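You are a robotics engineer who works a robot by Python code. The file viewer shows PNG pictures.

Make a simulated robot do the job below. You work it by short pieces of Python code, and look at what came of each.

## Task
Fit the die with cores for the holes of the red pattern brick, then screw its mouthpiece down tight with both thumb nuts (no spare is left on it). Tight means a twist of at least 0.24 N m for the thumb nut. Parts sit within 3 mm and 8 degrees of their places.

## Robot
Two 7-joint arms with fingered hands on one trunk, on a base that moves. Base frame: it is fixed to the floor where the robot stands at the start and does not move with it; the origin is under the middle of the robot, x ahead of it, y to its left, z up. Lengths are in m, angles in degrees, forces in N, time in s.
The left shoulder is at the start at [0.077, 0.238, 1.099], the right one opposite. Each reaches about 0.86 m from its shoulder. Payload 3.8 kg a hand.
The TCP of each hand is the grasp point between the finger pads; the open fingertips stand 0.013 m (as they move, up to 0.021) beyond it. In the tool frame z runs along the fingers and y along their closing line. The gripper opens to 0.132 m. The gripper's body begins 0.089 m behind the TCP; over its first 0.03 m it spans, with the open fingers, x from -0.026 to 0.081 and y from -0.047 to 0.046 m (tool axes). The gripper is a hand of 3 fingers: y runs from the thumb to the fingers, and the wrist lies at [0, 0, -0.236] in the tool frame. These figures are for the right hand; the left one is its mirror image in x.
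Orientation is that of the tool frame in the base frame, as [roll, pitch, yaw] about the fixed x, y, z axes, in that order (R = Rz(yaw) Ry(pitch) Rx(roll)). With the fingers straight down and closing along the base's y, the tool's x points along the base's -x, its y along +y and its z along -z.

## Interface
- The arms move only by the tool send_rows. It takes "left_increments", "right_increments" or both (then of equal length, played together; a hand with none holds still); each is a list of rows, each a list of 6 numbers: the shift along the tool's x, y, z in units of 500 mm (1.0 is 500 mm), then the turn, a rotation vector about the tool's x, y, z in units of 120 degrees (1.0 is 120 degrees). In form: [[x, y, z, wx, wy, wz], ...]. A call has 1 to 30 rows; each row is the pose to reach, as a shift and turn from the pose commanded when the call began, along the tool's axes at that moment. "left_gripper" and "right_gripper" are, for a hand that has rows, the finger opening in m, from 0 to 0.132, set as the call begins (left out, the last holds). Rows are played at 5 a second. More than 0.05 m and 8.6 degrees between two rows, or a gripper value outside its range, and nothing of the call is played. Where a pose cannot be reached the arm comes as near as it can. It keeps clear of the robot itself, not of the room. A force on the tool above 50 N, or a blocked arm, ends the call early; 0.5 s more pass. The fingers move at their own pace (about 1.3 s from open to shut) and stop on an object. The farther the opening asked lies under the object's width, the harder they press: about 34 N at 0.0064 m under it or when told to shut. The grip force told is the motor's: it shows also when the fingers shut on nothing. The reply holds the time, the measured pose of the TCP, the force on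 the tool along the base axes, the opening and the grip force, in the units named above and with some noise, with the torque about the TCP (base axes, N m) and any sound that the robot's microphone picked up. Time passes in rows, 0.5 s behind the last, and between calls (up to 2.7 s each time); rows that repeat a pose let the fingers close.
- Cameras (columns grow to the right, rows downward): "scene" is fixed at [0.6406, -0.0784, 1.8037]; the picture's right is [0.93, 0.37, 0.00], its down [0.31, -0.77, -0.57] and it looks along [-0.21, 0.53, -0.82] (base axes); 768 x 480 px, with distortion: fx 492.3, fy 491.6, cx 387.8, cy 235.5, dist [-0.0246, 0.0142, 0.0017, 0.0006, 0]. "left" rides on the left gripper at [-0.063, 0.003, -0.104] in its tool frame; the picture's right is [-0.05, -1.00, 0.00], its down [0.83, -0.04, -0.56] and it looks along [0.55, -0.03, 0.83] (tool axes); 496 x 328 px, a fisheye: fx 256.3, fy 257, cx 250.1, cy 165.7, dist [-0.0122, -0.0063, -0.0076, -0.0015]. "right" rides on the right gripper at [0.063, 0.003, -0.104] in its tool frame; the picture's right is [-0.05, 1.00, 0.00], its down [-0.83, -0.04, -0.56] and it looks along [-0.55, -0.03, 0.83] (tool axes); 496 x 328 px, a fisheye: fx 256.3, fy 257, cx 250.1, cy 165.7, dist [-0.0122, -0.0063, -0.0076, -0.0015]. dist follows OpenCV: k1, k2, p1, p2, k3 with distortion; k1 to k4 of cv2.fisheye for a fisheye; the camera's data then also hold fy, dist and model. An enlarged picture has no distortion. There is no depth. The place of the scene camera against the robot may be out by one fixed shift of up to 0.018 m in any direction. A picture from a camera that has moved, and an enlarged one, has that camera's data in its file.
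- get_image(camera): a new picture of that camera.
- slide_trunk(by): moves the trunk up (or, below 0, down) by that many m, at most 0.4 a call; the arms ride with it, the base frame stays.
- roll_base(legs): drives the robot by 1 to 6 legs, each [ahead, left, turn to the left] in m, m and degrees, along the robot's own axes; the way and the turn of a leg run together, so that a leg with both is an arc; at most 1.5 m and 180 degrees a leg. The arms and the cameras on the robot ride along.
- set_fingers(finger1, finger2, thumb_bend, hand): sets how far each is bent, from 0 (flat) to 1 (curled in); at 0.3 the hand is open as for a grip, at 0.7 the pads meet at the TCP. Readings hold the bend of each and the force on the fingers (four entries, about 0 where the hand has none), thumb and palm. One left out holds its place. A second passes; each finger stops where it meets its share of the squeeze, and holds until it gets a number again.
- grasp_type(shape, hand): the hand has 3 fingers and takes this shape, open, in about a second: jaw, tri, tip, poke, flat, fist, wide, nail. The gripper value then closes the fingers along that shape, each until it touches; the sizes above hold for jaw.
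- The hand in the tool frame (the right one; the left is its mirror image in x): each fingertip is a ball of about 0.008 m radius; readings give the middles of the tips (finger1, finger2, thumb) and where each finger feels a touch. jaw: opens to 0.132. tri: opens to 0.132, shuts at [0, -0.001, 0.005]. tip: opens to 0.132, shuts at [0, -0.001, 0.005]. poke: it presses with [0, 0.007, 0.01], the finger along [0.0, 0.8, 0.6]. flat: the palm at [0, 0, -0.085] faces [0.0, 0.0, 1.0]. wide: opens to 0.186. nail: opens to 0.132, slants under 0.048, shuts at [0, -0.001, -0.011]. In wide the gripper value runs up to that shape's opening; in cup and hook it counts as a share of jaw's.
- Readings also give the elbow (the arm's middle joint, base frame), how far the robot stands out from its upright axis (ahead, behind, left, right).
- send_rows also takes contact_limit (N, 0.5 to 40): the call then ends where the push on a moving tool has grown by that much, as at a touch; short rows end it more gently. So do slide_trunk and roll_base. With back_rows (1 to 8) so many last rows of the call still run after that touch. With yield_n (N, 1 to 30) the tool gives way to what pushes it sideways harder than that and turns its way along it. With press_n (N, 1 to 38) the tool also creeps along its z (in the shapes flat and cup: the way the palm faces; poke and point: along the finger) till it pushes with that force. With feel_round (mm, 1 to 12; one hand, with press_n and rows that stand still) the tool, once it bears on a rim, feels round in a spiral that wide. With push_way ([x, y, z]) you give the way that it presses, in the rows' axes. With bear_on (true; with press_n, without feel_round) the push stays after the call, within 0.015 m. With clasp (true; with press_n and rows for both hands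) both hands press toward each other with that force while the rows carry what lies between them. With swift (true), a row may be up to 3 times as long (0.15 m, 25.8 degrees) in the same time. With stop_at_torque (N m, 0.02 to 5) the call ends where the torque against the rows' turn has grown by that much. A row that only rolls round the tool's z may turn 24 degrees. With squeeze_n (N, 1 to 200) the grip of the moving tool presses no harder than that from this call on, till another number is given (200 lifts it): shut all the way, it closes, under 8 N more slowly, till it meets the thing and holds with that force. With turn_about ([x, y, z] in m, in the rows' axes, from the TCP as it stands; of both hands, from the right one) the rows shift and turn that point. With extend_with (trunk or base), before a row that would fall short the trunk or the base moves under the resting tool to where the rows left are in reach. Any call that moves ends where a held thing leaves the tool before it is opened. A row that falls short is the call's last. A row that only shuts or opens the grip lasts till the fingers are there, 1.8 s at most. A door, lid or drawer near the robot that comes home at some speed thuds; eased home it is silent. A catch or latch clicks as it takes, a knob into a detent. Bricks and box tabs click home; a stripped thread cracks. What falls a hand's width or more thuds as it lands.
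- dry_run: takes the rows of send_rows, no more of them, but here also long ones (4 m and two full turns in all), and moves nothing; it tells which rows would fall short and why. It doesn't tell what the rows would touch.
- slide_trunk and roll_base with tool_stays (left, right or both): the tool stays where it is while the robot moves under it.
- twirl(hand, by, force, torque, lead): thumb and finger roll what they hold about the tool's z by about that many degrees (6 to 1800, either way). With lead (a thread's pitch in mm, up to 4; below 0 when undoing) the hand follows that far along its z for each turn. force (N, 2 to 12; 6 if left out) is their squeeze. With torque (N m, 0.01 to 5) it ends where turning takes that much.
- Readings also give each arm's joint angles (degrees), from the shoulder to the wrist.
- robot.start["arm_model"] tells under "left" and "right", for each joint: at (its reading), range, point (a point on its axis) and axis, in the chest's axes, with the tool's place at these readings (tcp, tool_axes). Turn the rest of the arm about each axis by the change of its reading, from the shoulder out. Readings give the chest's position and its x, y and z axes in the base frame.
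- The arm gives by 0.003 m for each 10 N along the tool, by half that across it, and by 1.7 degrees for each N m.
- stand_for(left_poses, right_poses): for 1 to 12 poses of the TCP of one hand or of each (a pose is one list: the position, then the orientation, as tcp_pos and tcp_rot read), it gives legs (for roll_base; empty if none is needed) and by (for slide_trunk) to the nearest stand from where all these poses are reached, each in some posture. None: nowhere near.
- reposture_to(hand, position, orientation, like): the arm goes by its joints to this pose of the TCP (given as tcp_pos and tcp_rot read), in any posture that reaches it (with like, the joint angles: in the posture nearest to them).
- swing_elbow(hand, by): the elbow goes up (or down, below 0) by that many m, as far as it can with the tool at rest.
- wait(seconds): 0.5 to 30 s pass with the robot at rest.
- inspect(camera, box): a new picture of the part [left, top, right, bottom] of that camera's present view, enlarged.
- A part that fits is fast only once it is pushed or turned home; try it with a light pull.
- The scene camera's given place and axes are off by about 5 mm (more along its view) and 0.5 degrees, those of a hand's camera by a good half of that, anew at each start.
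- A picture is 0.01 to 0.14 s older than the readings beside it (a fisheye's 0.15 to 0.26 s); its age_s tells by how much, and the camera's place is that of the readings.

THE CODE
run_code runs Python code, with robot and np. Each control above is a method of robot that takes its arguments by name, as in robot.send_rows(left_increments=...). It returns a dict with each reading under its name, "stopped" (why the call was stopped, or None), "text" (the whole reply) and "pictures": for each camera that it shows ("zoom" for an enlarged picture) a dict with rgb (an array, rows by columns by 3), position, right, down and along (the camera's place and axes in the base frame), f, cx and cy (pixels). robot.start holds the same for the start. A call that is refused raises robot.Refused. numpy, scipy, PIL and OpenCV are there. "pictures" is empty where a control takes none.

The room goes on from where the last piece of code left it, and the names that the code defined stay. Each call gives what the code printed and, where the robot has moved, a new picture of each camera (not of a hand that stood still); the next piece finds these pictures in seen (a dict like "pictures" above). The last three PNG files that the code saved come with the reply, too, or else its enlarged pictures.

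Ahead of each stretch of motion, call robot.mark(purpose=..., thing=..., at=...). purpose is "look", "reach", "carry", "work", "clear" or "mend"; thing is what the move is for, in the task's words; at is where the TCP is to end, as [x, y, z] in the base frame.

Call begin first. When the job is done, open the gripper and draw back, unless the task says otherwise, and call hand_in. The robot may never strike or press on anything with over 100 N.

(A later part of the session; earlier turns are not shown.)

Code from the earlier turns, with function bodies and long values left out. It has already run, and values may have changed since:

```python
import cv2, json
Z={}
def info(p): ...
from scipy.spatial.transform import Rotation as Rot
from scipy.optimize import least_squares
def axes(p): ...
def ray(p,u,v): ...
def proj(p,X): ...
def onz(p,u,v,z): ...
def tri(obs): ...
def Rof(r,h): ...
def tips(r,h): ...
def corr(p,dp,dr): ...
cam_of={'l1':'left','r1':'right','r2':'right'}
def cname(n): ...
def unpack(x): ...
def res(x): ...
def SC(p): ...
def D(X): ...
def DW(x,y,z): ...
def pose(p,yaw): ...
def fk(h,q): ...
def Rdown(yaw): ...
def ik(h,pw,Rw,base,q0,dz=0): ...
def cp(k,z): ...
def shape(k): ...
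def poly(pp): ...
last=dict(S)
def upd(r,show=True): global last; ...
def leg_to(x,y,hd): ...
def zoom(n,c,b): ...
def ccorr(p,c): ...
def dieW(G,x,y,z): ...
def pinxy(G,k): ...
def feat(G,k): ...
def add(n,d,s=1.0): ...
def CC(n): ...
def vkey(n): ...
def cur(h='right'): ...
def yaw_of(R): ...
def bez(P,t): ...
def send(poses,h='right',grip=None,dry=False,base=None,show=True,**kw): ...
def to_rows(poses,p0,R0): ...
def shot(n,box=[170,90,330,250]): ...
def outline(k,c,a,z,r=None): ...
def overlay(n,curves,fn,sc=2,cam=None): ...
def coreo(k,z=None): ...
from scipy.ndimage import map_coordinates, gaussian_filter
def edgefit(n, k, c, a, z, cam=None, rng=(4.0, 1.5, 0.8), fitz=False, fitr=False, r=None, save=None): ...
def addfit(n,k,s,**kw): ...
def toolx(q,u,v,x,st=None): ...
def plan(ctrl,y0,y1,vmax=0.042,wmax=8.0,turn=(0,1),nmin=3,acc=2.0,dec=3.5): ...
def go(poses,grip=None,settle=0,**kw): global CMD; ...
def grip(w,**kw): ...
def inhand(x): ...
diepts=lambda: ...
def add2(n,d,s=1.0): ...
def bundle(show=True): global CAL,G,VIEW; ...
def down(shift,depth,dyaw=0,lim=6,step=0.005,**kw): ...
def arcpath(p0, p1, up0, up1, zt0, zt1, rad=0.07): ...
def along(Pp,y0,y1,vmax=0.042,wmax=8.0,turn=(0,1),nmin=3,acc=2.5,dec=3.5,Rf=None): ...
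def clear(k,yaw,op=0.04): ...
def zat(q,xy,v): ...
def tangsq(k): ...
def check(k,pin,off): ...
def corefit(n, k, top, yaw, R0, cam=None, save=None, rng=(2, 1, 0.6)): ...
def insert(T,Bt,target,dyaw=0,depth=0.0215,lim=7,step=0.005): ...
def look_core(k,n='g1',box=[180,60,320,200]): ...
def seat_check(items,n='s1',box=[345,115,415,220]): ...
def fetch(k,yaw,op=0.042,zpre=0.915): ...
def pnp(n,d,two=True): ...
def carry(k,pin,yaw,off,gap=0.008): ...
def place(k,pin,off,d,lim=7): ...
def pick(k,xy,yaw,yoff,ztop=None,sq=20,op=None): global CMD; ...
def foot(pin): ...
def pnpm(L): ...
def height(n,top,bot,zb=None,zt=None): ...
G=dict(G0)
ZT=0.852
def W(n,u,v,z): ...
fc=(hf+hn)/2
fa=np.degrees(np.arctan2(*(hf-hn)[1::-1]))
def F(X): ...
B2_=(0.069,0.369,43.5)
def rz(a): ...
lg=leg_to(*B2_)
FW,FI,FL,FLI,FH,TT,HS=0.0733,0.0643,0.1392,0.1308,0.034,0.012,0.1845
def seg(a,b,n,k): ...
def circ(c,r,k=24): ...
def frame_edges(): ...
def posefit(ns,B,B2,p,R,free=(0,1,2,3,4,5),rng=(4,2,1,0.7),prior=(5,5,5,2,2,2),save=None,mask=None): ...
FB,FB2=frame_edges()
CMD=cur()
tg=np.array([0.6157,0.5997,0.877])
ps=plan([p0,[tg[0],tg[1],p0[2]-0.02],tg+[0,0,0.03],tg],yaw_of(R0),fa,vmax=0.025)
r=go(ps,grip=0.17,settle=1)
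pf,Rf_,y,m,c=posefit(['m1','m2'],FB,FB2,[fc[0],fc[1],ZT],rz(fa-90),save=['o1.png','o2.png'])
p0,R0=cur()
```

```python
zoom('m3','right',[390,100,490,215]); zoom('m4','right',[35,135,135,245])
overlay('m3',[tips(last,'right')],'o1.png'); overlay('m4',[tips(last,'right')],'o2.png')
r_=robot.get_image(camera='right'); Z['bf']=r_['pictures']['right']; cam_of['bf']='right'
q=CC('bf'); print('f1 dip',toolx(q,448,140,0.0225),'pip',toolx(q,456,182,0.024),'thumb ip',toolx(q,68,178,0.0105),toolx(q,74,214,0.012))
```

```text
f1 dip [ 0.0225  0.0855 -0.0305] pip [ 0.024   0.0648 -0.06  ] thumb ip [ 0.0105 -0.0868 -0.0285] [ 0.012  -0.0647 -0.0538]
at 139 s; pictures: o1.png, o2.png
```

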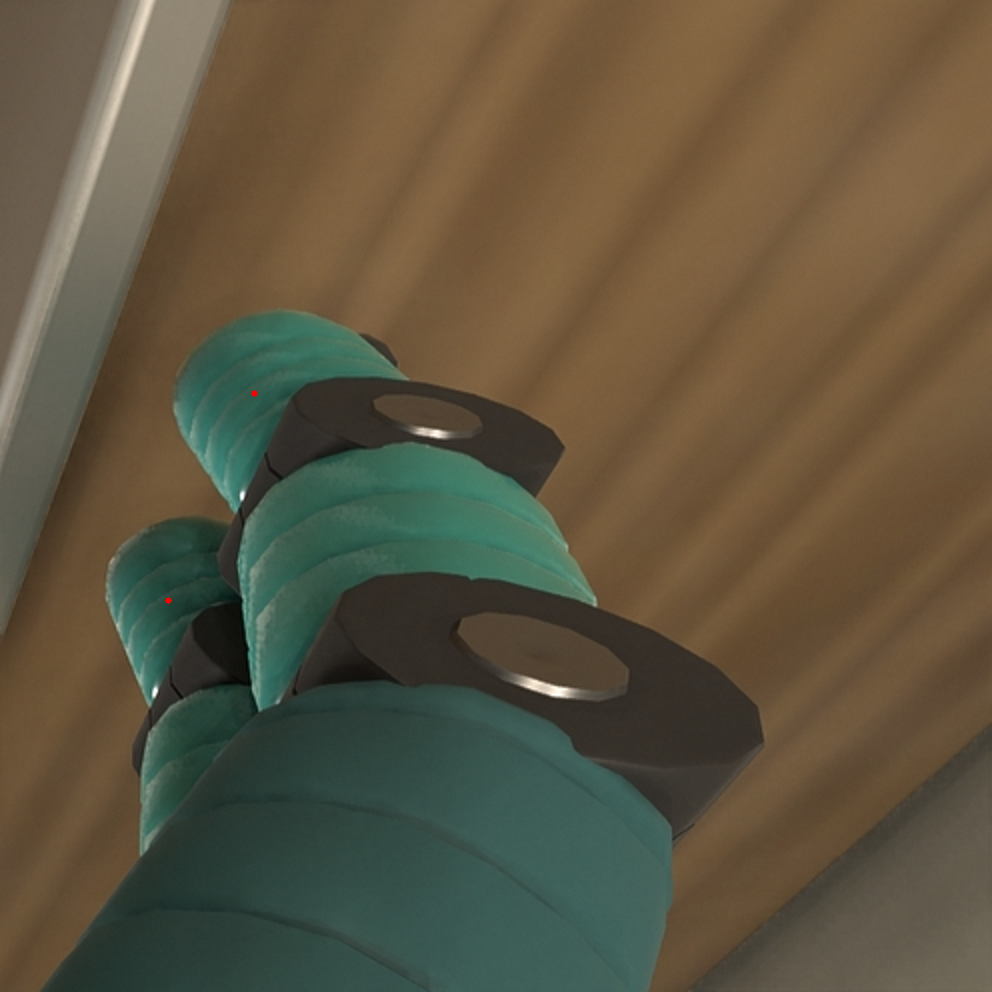

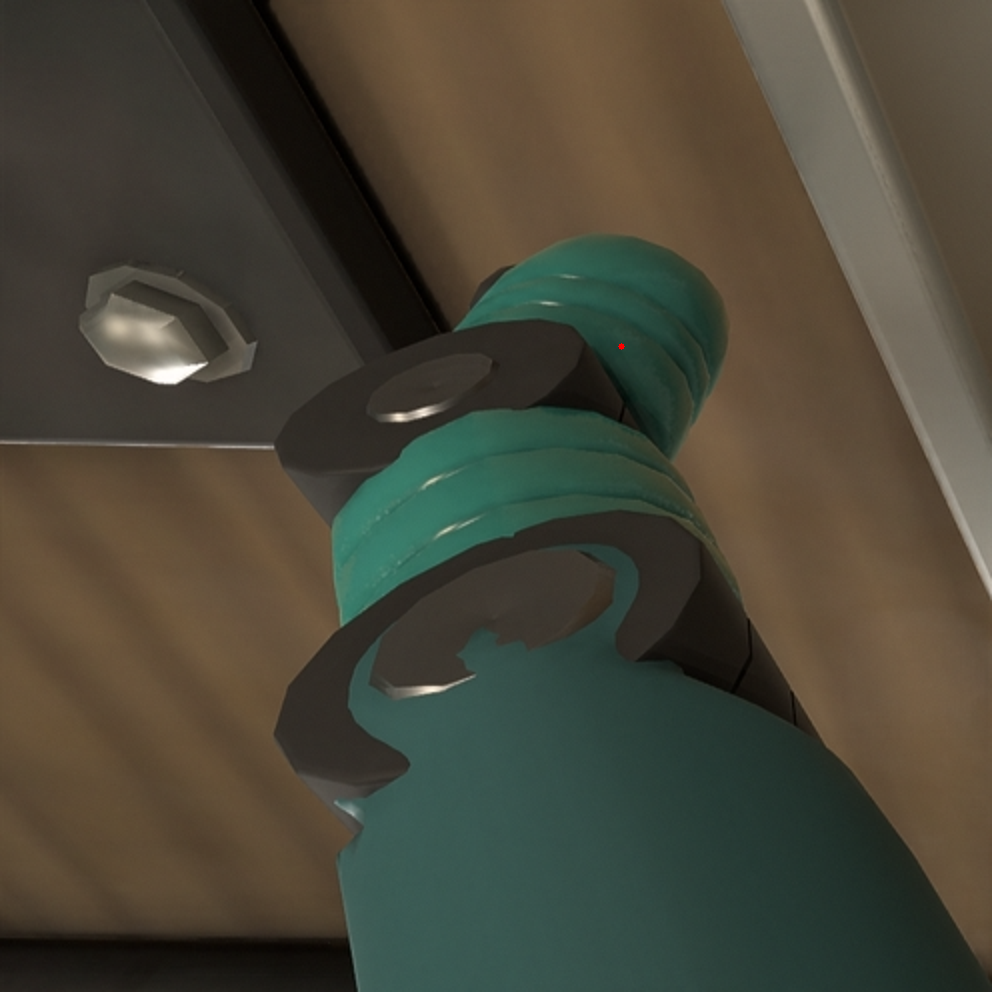

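```python
p0,R0=CMD
r=go([(p0+R0@np.array([-0.0008,0.0016,0.002]),R0)]*6,grip=0.0,squeeze_n=200)
print(r['right_fingertips'],r['right_finger forces'],r.get('right_touch'),r.get('right_mean force'))
def fview(save=True):
    zoom('m1','right',[60,0,200,260]); zoom('m5','right',[310,0,440,260]); zoom('m2','right',[150,150,365,315])
fview()
pf,Rf_,y,m,c=posefit(['m1','m5','m2'],FB,FB2,[fc[0],fc[1],ZT],rz(fa-90),save=['o1.png','o2.png','o3.png']); print(pf,y,m,c)
p0,R0=cur(); Fp_t=R0.T@(pf-p0); FR_t=R0.T@Rf_; print('in tool',Fp_t)
REF=dict(p=pf.copy(),R=Rf_.copy(),y=y.copy(),p0=p0,R0=R0)
```

```text
t 140.3 stop: None | tcp [0.6171, 0.6011, 0.8769] [180.0, 0.0, 114.5] F [0.5, 1.3, 3.1] T [-0.15, 0.2, -0.02] w 0.1459 g 33.9
[[0.0122, 0.0798, 0.001], [-0.0115, 0.0797, 0.001], [-0.0003, -0.0807, -0.0008]] [17.8, 17.4, 0.0, 0.0, 35.4, 0.0] [[0.0124, 0.0742, -0.0084], [-0.0113, 0.073, -0.0078], [0.0, -0.0744, -0.0084]] [0.2, 0.33, 1.36]
[0.6162 0.599  0.8516] [ 0.3081  0.1406 -0.4259  0.1942  0.1356 -0.031 ] 0.08 298
in tool [-0.0015 -0.0017  0.0253]
at 140 s; pictures: scene, right, o1.png, o2.png, o3.png
```

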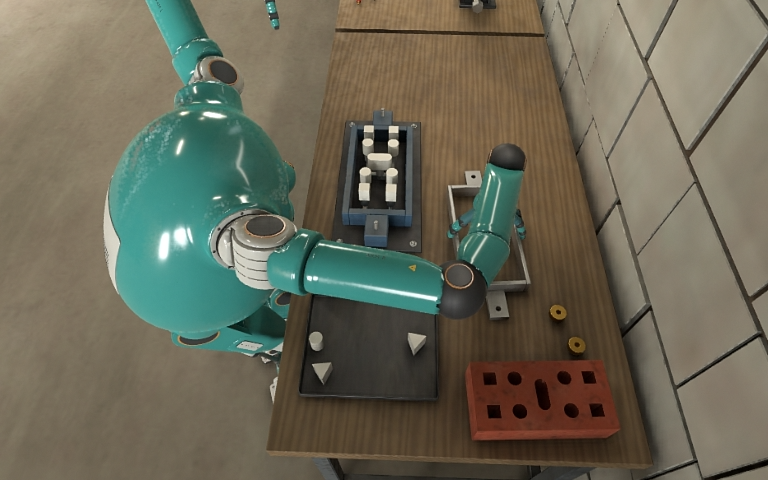

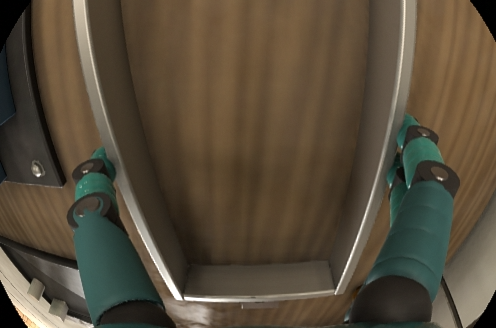

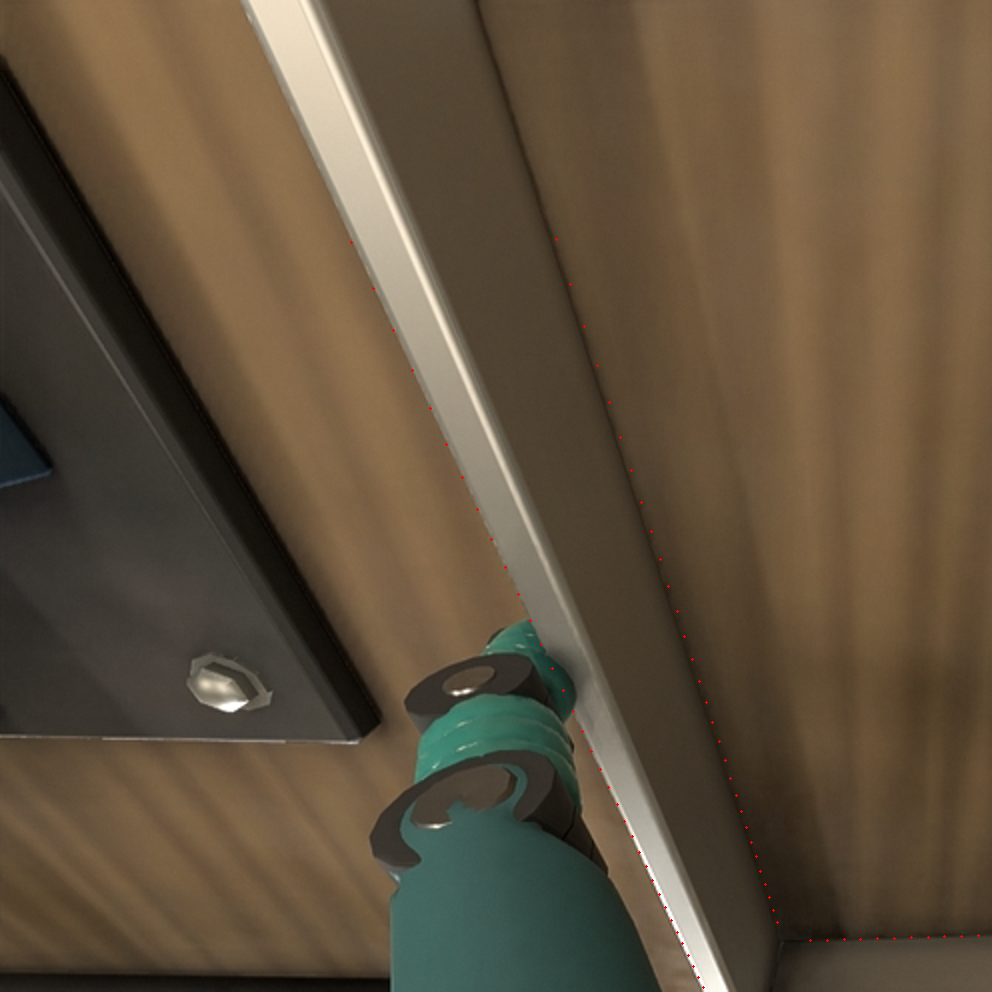

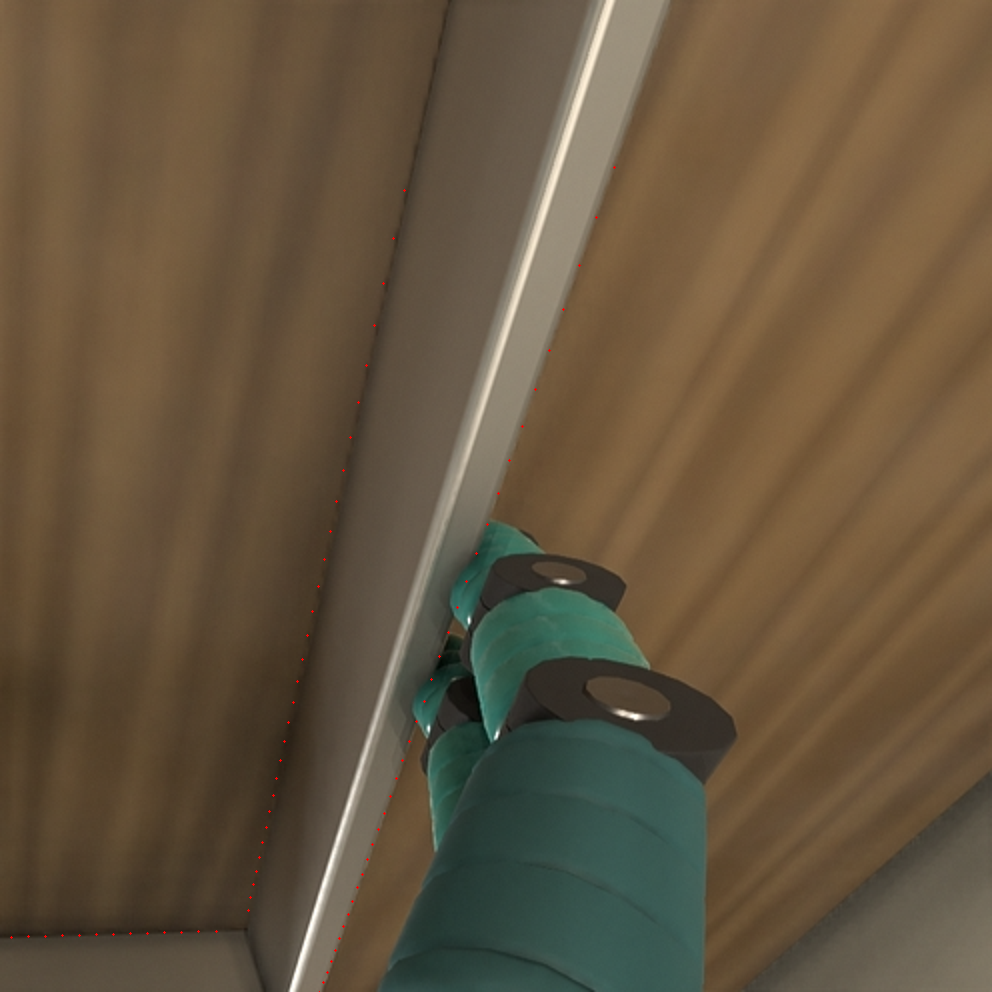

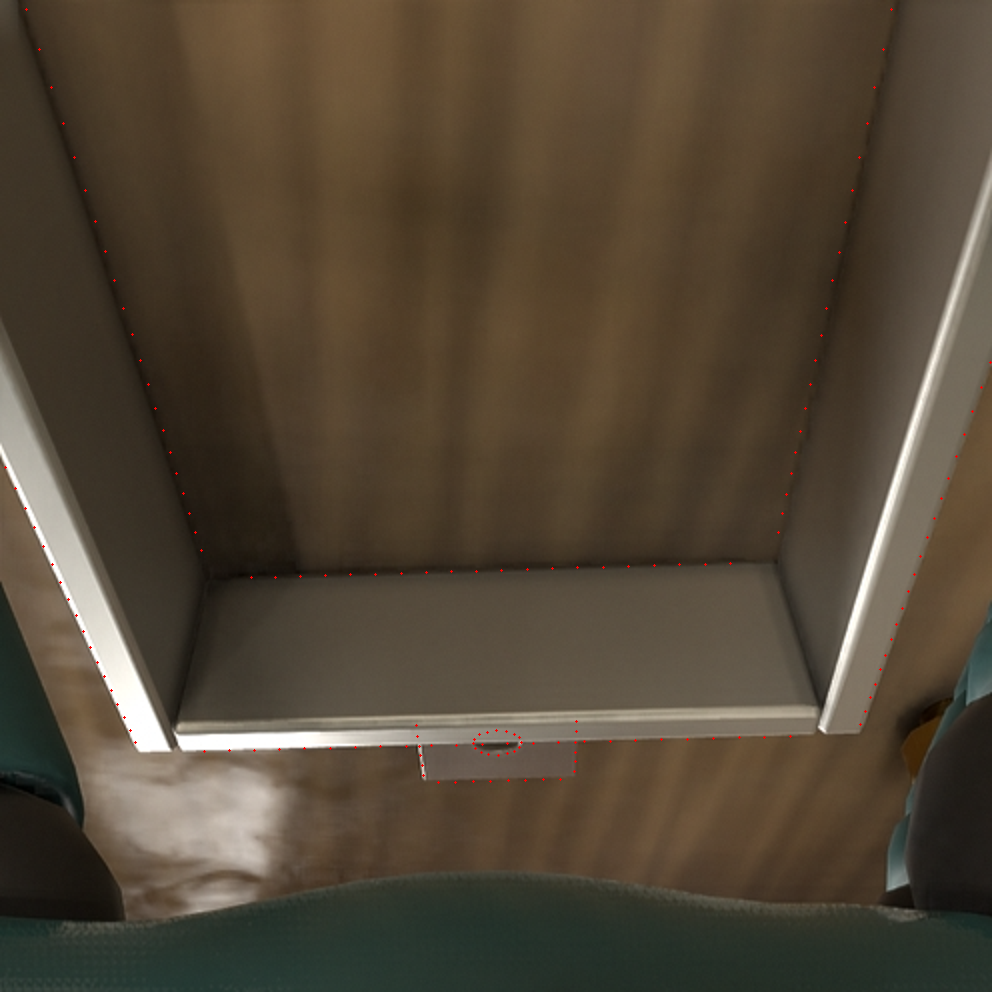

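```python
CMD=cur(); p0,R0=CMD
robot.mark(purpose='carry',thing='mouthpiece',at=[float(G['cx']),float(G['cy']),0.930])
r=go([(p0+[0,0,z],R0) for z in(0.002,0.006,0.011,0.015,0.016)],settle=2)
print(r['right_fingertips'],r['right_finger forces'],r.get('right_touch'),r.get('right_mean force'))
def fmeasure(save=True):
    global Fp_t,FR_t
    fview(); p0,R0=cur()
    pf,Rf_,y,m,c=posefit(['m1','m5','m2'],FB,FB2,p0+R0@Fp_t,R0@FR_t,rng=(3,2,1,0.7),save=['o1.png','o2.png','o3.png'] if save else None)
    Fp_t=R0.T@(pf-p0); FR_t=R0.T@Rf_
    print('frame',pf,'change',np.round(y,2),m,c,'euler',np.round(Rot.from_matrix(Rf_).as_euler('xyz',degrees=True),2),'in tool',Fp_t); return pf,Rf_
pf,Rf_=fmeasure()
```

```text
t 142.2 stop: stopped in row 7 (right hand): the held thing left the tool; the commanded pose is now the measured one | tcp [0.617, 0.6032, 0.899] [179.7, -0.2, 114.6] F [0.2, -0.1, 0.1] T [0.0, -0.01, 0.0] w 0.0827 g 0.1
[[0.0129, 0.0476, 0.0062], [-0.0124, 0.0502, 0.0055], [0.0004, -0.0543, 0.0037]] [0.0, 0.0, 0.0, 0.1, 0.0, 0.1] None [0.02, -0.64, -2.95]
frame [0.6154 0.6027 0.8727] change [-0.74  1.42 -0.93 -0.52 -0.76  0.43] 0.12 262 euler [-0.13 -0.93 24.85] in tool [ 0.0001 -0.0018  0.0263]
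at 143 s; pictures: scene, right, o1.png, o2.png, o3.png
```

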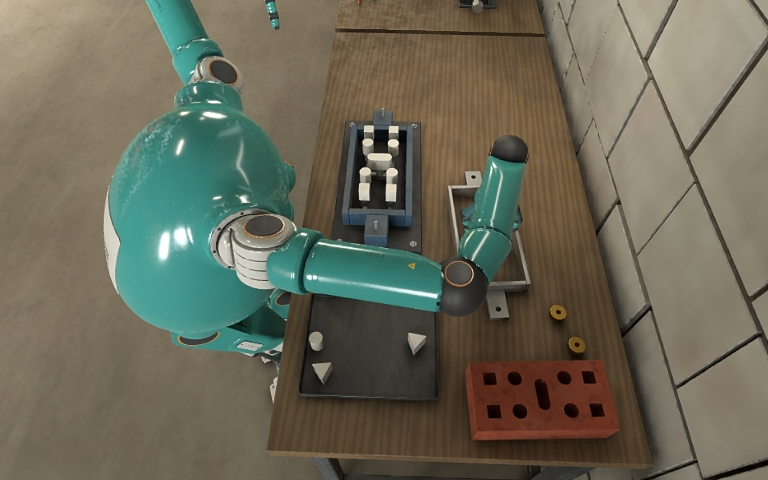

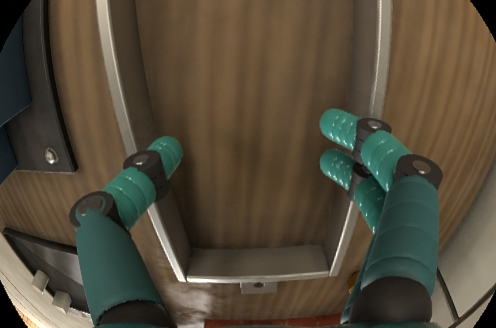

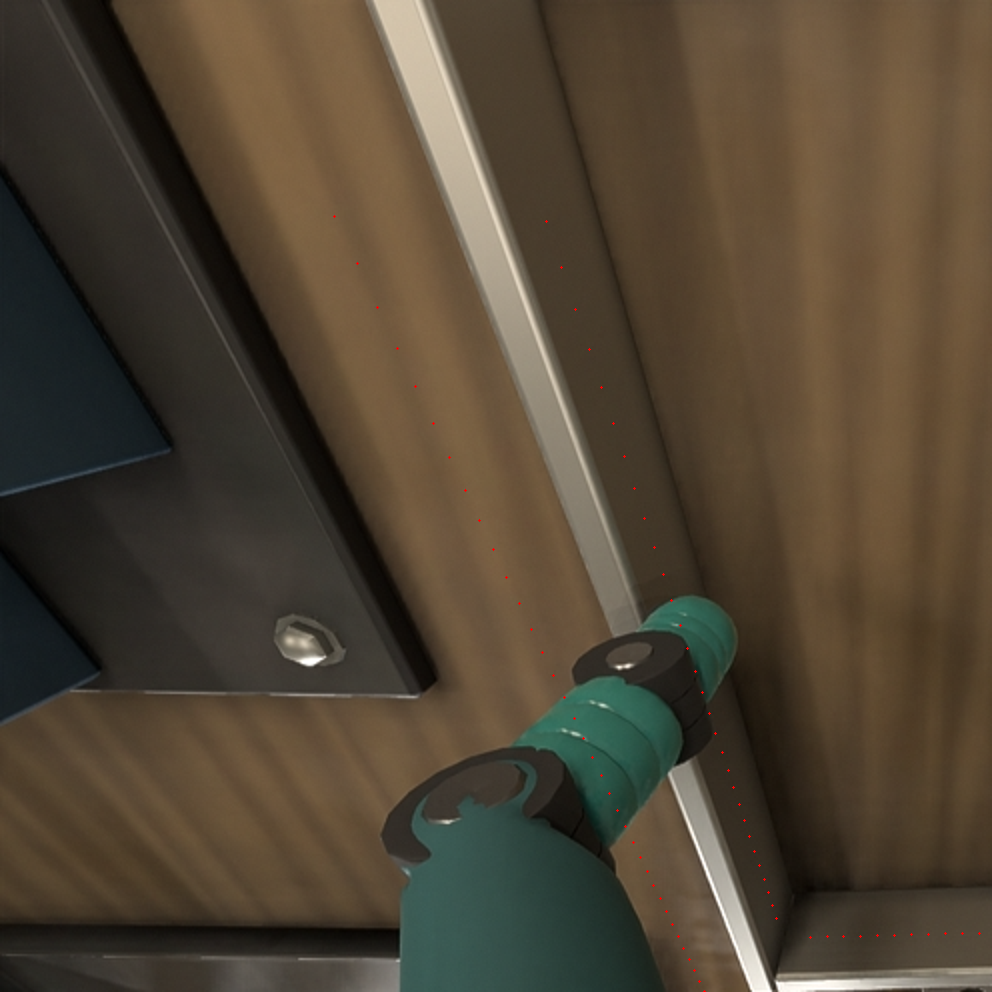

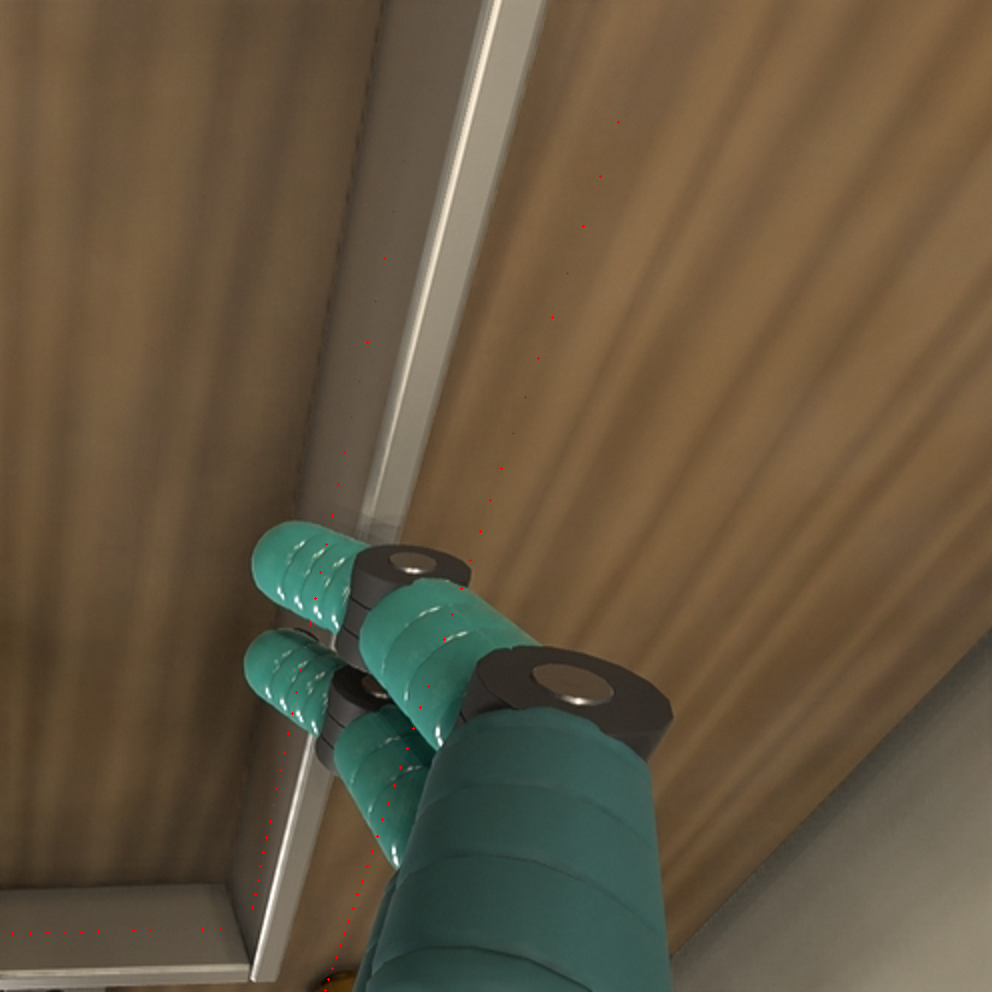

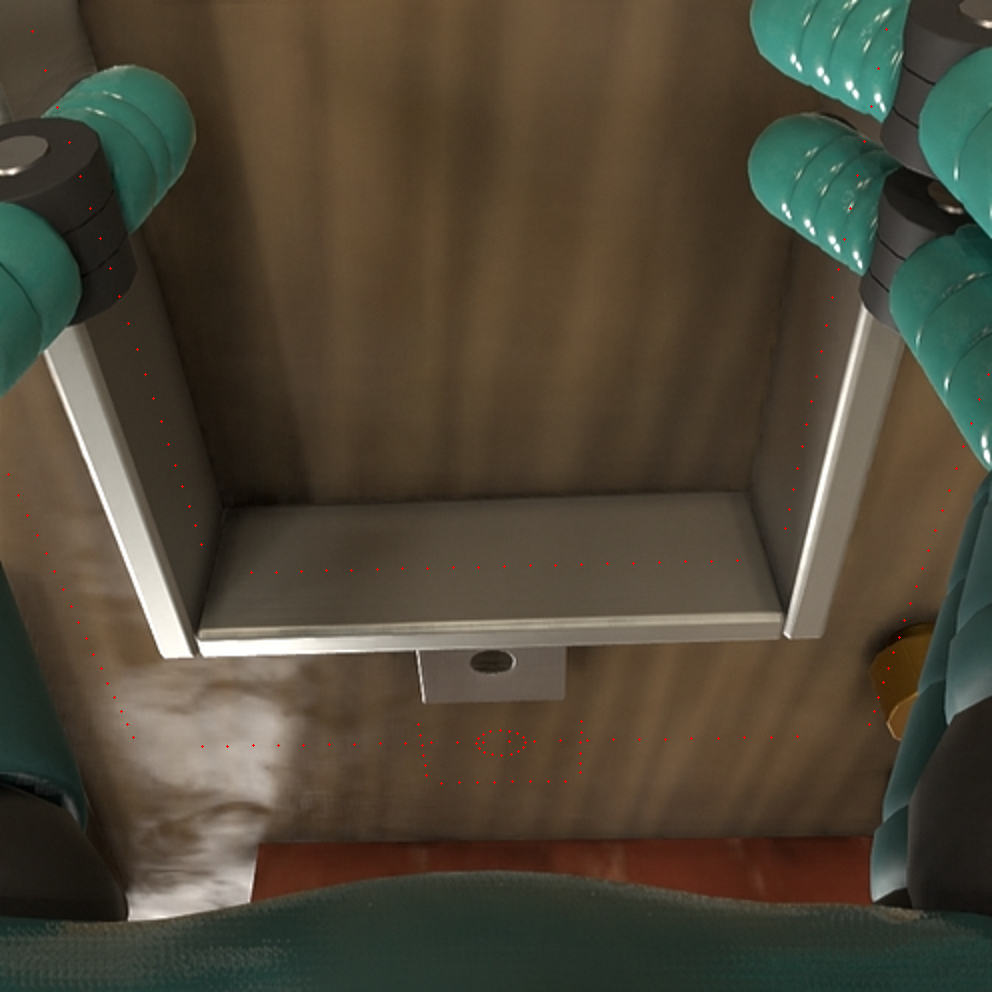

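```python
print(last['text'])
pf,Rf_,y,m,c=posefit(['m1','m5','m2'],FB,FB2,[fc[0],fc[1],ZT],rz(fa-90),rng=(5,3,1.5,0.7),save=['o1.png','o2.png','o3.png']); print(pf,y,m,c)
zoom('f2n','scene',[455,270,535,325]); print(cv2.phaseCorrelate(np.array(Z['f2']['rgb']).mean(2)[200:],np.array(Z['f2n']['rgb']).mean(2)[200:]))
```

```text
clock: 142.2
left_tcp_pos: [-0.0084, 0.8047, 1.1827]
left_tcp_rot: [-179.9, 0.0, -136.3]
left_wrist_force: [0.1, 0.0, 0.2]
left_mean force: [-0.39, 0.34, 0.1]
left_ft_torque: [0.01, -0.01, 0.01]
left_width: 0.132
left_grasp_force: 0.1
left_shape: jaw
left_bend: [0.3, 0.3, 0.3]
left_finger forces: [0.0, 0.0, 0.0, 0.0, 0.0, 0.0]
left_fingertips: [[-0.0126, 0.0742, 0.005], [0.0115, 0.0745, 0.0043], [-0.0005, -0.0745, 0.0044]]
left_joint angles: [79.3, 131.2, -11.5, 115.2, -37.2, 114.8, -53.4]
left_elbow: [-0.266, 0.7534, 1.2722]
right_tcp_pos: [0.617, 0.6032, 0.899]
right_tcp_rot: [179.7, -0.2, 114.6]
right_wrist_force: [0.2, -0.1, 0.1]
right_mean force: [0.02, -0.64, -2.95]
right_ft_torque: [0.0, -0.01, 0.0]
right_width: 0.0827
right_grasp_force: 0.1
right_shape: wide
right_bend: [0.46, 0.45, 0.45]
right_finger forces: [0.0, 0.0, 0.0, 0.1, 0.0, 0.1]
right_fingertips: [[0.0129, 0.0476, 0.0062], [-0.0124, 0.0502, 0.0055], [0.0004, -0.0543, 0.0037]]
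right_joint angles: [101.9, 64.0, -67.8, 91.6, -87.4, 91.8, -110.1]
right_elbow: [0.6074, 0.3009, 1.1244]
right joints allow a turn about the tool's z of: [280.0, -60.0]
trunk travel left (down, up): [-0.4, 0.082]
robot x, y, heading: [0.0667, 0.3718, 43.9]
stands out: [0.629, 0.28, 0.586, 0.491]
chest position: [0.0927, 0.3949, 1.1]
chest axes: [[0.6608, 0.6322, -0.4046], [-0.6914, 0.7225, -0.0001], [0.2922, 0.2798, 0.9145]]
stopped in row 7 (right hand): the held thing left the tool; the commanded pose is now the measured one
[0.6175 0.5981 0.851 ] [ 1.6645 -0.7721 -0.9741  0.227   0.0199 -0.1397] 0.1 280
((0.42309083381729806, 3.8559711102465144), 0.7582794146389518)
at 145 s; pictures: o1.png, o2.png, o3.png
```

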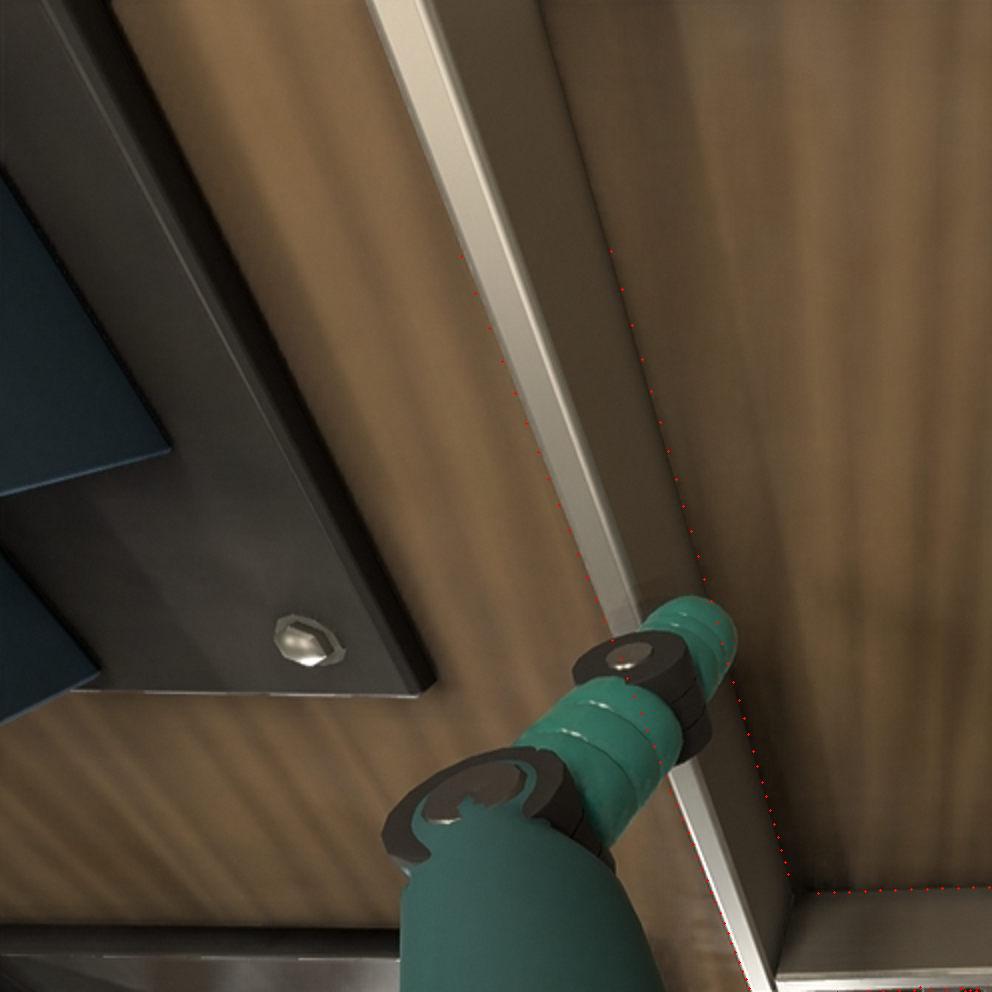

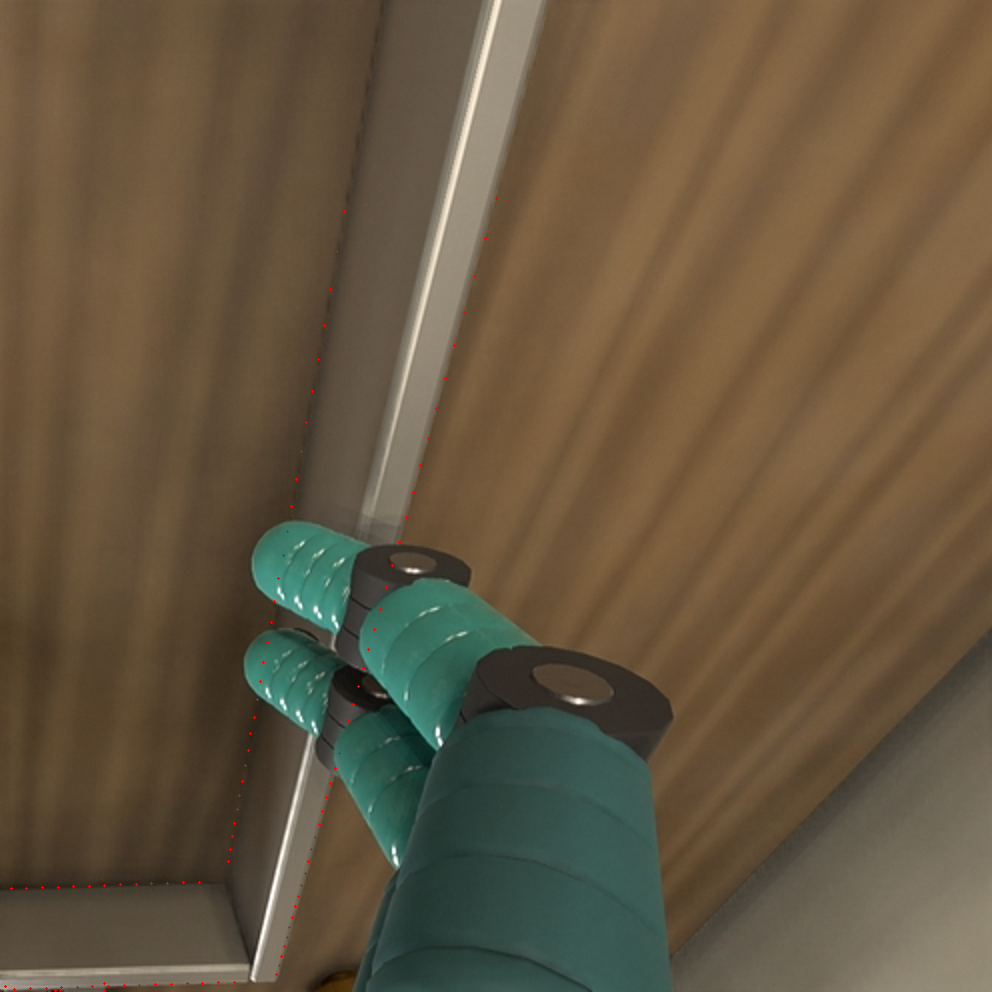

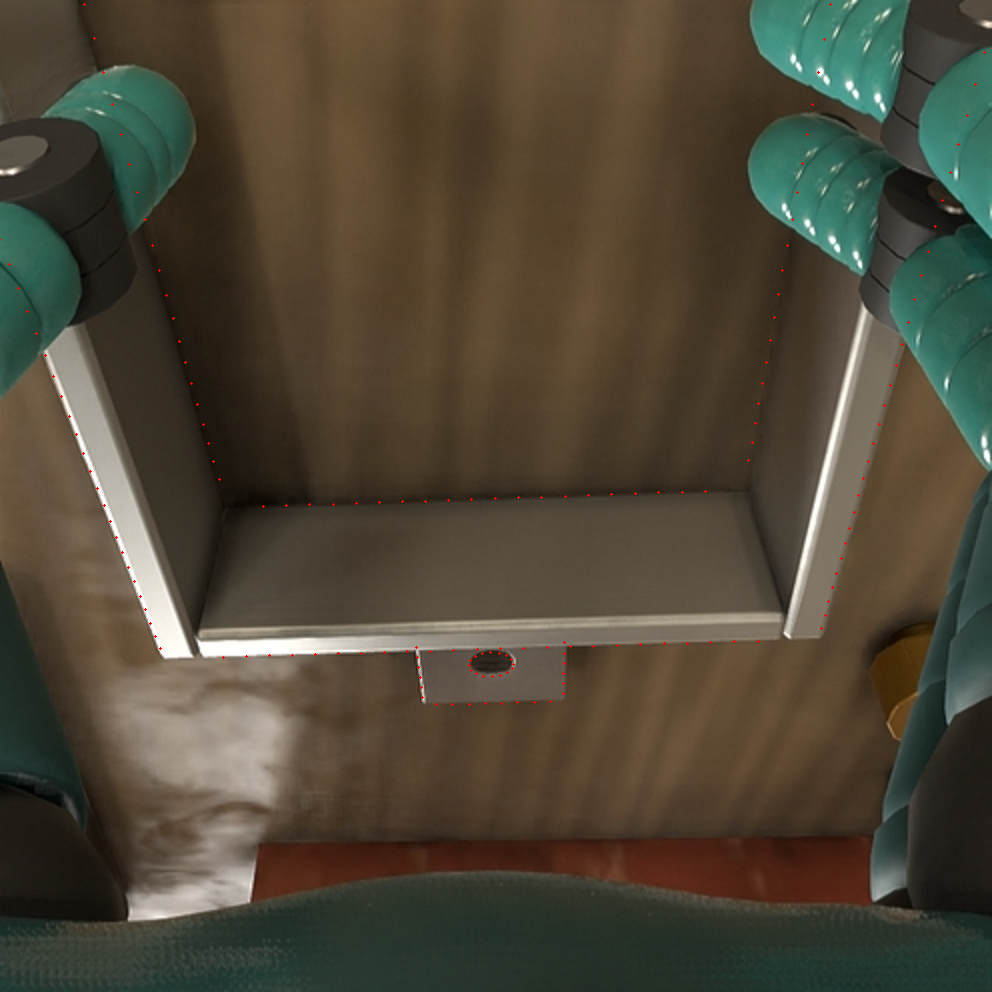

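```python
robot.mark(purpose='mend',thing='mouthpiece',at=[0.617,0.598,0.873])
CMD=cur(); p0,R0=CMD; R=Rdown(fa-0.1)
tg=np.array([0.6172,0.5983,0.8725])
ps=[(p0,R0)]*3+[(p0+(tg-p0)*u,R) for u in(0.15,0.45,0.75,0.95,1.0)]
r=go(ps,grip=0.168); print(r['right_fingertips'])
r=grip(0.0,squeeze_n=200); print(r.get('right_mean force'))
```

```text
t 148.4 stop: None | tcp [0.6164, 0.5963, 0.8712] [-179.8, -0.2, 114.1] F [-0.3, 0.1, 0.3] T [0.01, -0.01, 0.02] w 0.1664 g 0.0
[[0.012, 0.0915, -0.0071], [-0.0124, 0.0917, -0.0074], [-0.0001, -0.0926, -0.0078]]
t 149.9 stop: None | tcp [0.6173, 0.5968, 0.8738] [-179.7, -0.2, 114.0] F [0.4, 0.3, 2.2] T [-0.07, 0.19, 0.01] w 0.1501 g 33.8
  tips [[0.012, 0.0807, 0.0007], [-0.0113, 0.0812, -0.0003], [-0.0003, -0.0794, -0.0004]] ff [18.5, 19.7, 0.0, 0.0, 37.7, 0.0] [('right_touch', [[0.0107, 0.0741, -0.0127], [-0.0124, 0.0749, -0.0135], [-0.001, -0.074, -0.012]])]
[0.45, 0.05, 0.9]
at 150 s; pictures: scene, right
```

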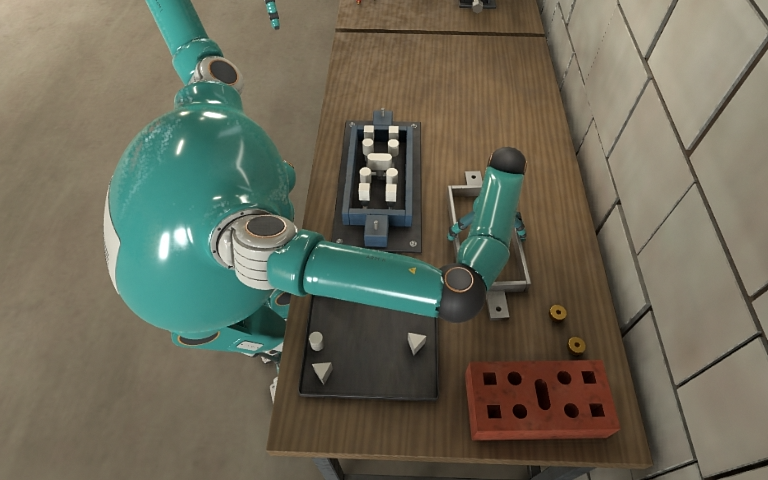

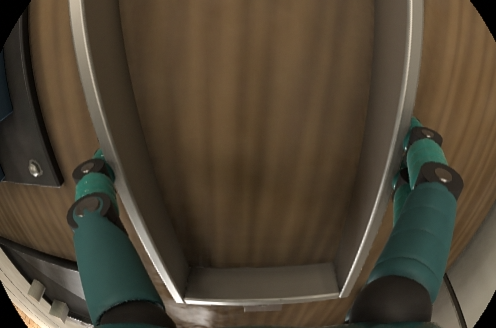

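```python
fview(); pf,Rf_,y,m,c=posefit(['m1','m5','m2'],FB,FB2,[0.6172,0.5983,ZT],rz(fa-90.1),rng=(4,2,1,0.7)); print(pf,y,m,c)
p0,R0=cur(); Fp_t=R0.T@(pf-p0); FR_t=R0.T@Rf_; print('in tool',Fp_t)
REF=dict(p=pf.copy(),R=Rf_.copy(),y=y.copy(),p0=p0,R0=R0)
p0,R0=CMD
robot.mark(purpose='carry',thing='mouthpiece',at=[float(G['cx']),float(G['cy']),0.926])
r=go([(p0+[0,0,z],R0) for z in(0.003,0.006,0.008)],settle=2)
print(r['right_fingertips'],r['right_finger forces'],r.get('right_touch'),r.get('right_mean force'))
pf,Rf_=fmeasure(save=False)
```

```text
[0.6179 0.5992 0.8526] [ 0.6517  0.862   0.6376  0.1663 -0.0747 -0.0321] 0.09 290
in tool [0.0019 0.0016 0.0212]
t 151.1 stop: None | tcp [0.6168, 0.5954, 0.873] [-179.5, 0.1, 114.0] F [-1.6, 0.6, -15.2] T [-0.1, 0.15, -0.05] w 0.1461 g 34.4
[[0.012, 0.0807, 0.0007], [-0.0113, 0.0812, -0.0003], [-0.0003, -0.0814, -0.0003]] [18.1, 19.6, 0.0, 0.0, 39.0, 0.0] [[0.0114, 0.0743, -0.012], [-0.0118, 0.0738, -0.0115], [0.0001, -0.074, -0.0105]] [-0.43, 1.58, -15.25]
frame [0.6178 0.5984 0.8527] change [ 0.51  0.75  0.92  0.41 -0.22  0.08] 0.07 291 euler [ 0.27 -0.09 24.3 ] in tool [0.0023 0.0023 0.0202]
at 151 s; pictures: scene, right, 227_zoom.png, 228_zoom.png, 229_zoom.png
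```

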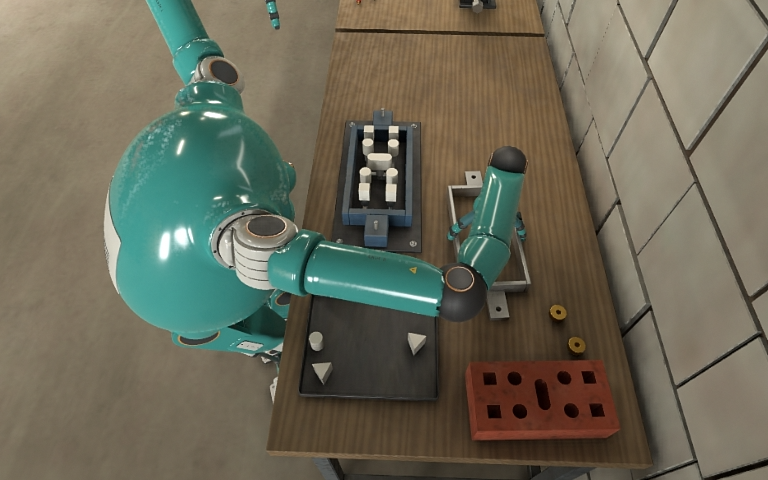

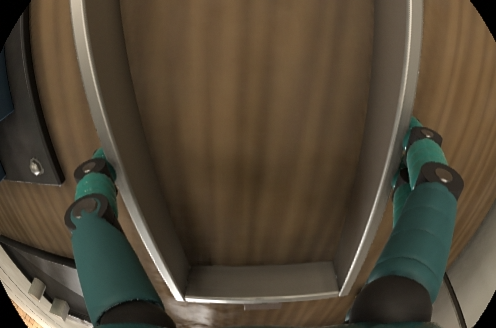

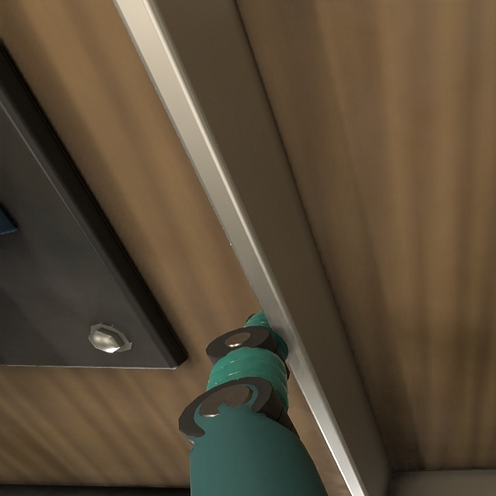

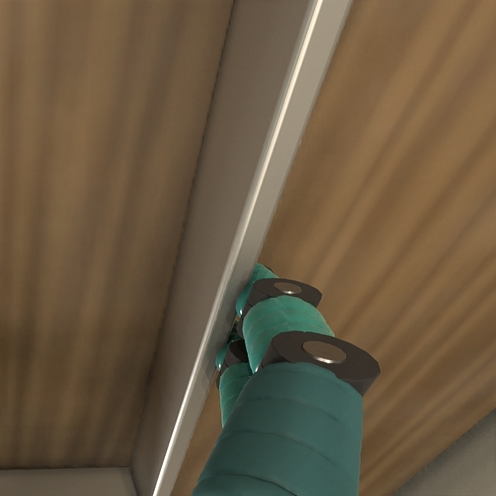

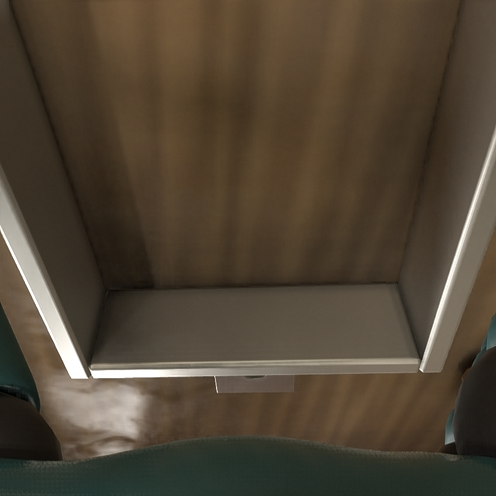

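```python
p0,R0=CMD
r=go([(p0+[0,0,z],R0) for z in(0.002,0.004)],settle=2)
print(r['right_fingertips'],r['right_finger forces'],r.get('right_touch'),r.get('right_mean force'))
pf,Rf_=fmeasure(save=False)
zoom('f2m','scene',[455,270,535,325]); print(cv2.phaseCorrelate(np.array(Z['f2n']['rgb']).mean(2)[200:],np.array(Z['f2m']['rgb']).mean(2)[200:]))
```

```text
t 152.1 stop: None | tcp [0.6175, 0.5974, 0.876] [-179.7, 0.0, 114.0] F [0.3, 0.3, -23.3] T [-0.03, 0.08, 0.02] w 0.1452 g 33.9
[[0.012, 0.0807, 0.0007], [-0.0113, 0.0812, -0.0003], [-0.0003, -0.0814, -0.0003]] [17.9, 19.2, 0.1, 0.0, 36.7, 0.0] [[0.0105, 0.0741, -0.0106], [-0.0124, 0.0745, -0.0117], [0.0004, -0.0736, -0.0084]] [-0.28, -0.16, -24.06]
frame [0.619  0.5993 0.8548] change [ 0.38 -1.15 -0.96 -0.03  0.05 -0.22] 0.07 290 euler [ 0.34 -0.24 24.08] in tool [0.0011 0.0022 0.0212]
((10.308556678030925, -3.382648538621112), 0.7551453312698719)
at 152 s; pictures: scene, 233_zoom.png, 234_zoom.png, 235_zoom.png
```

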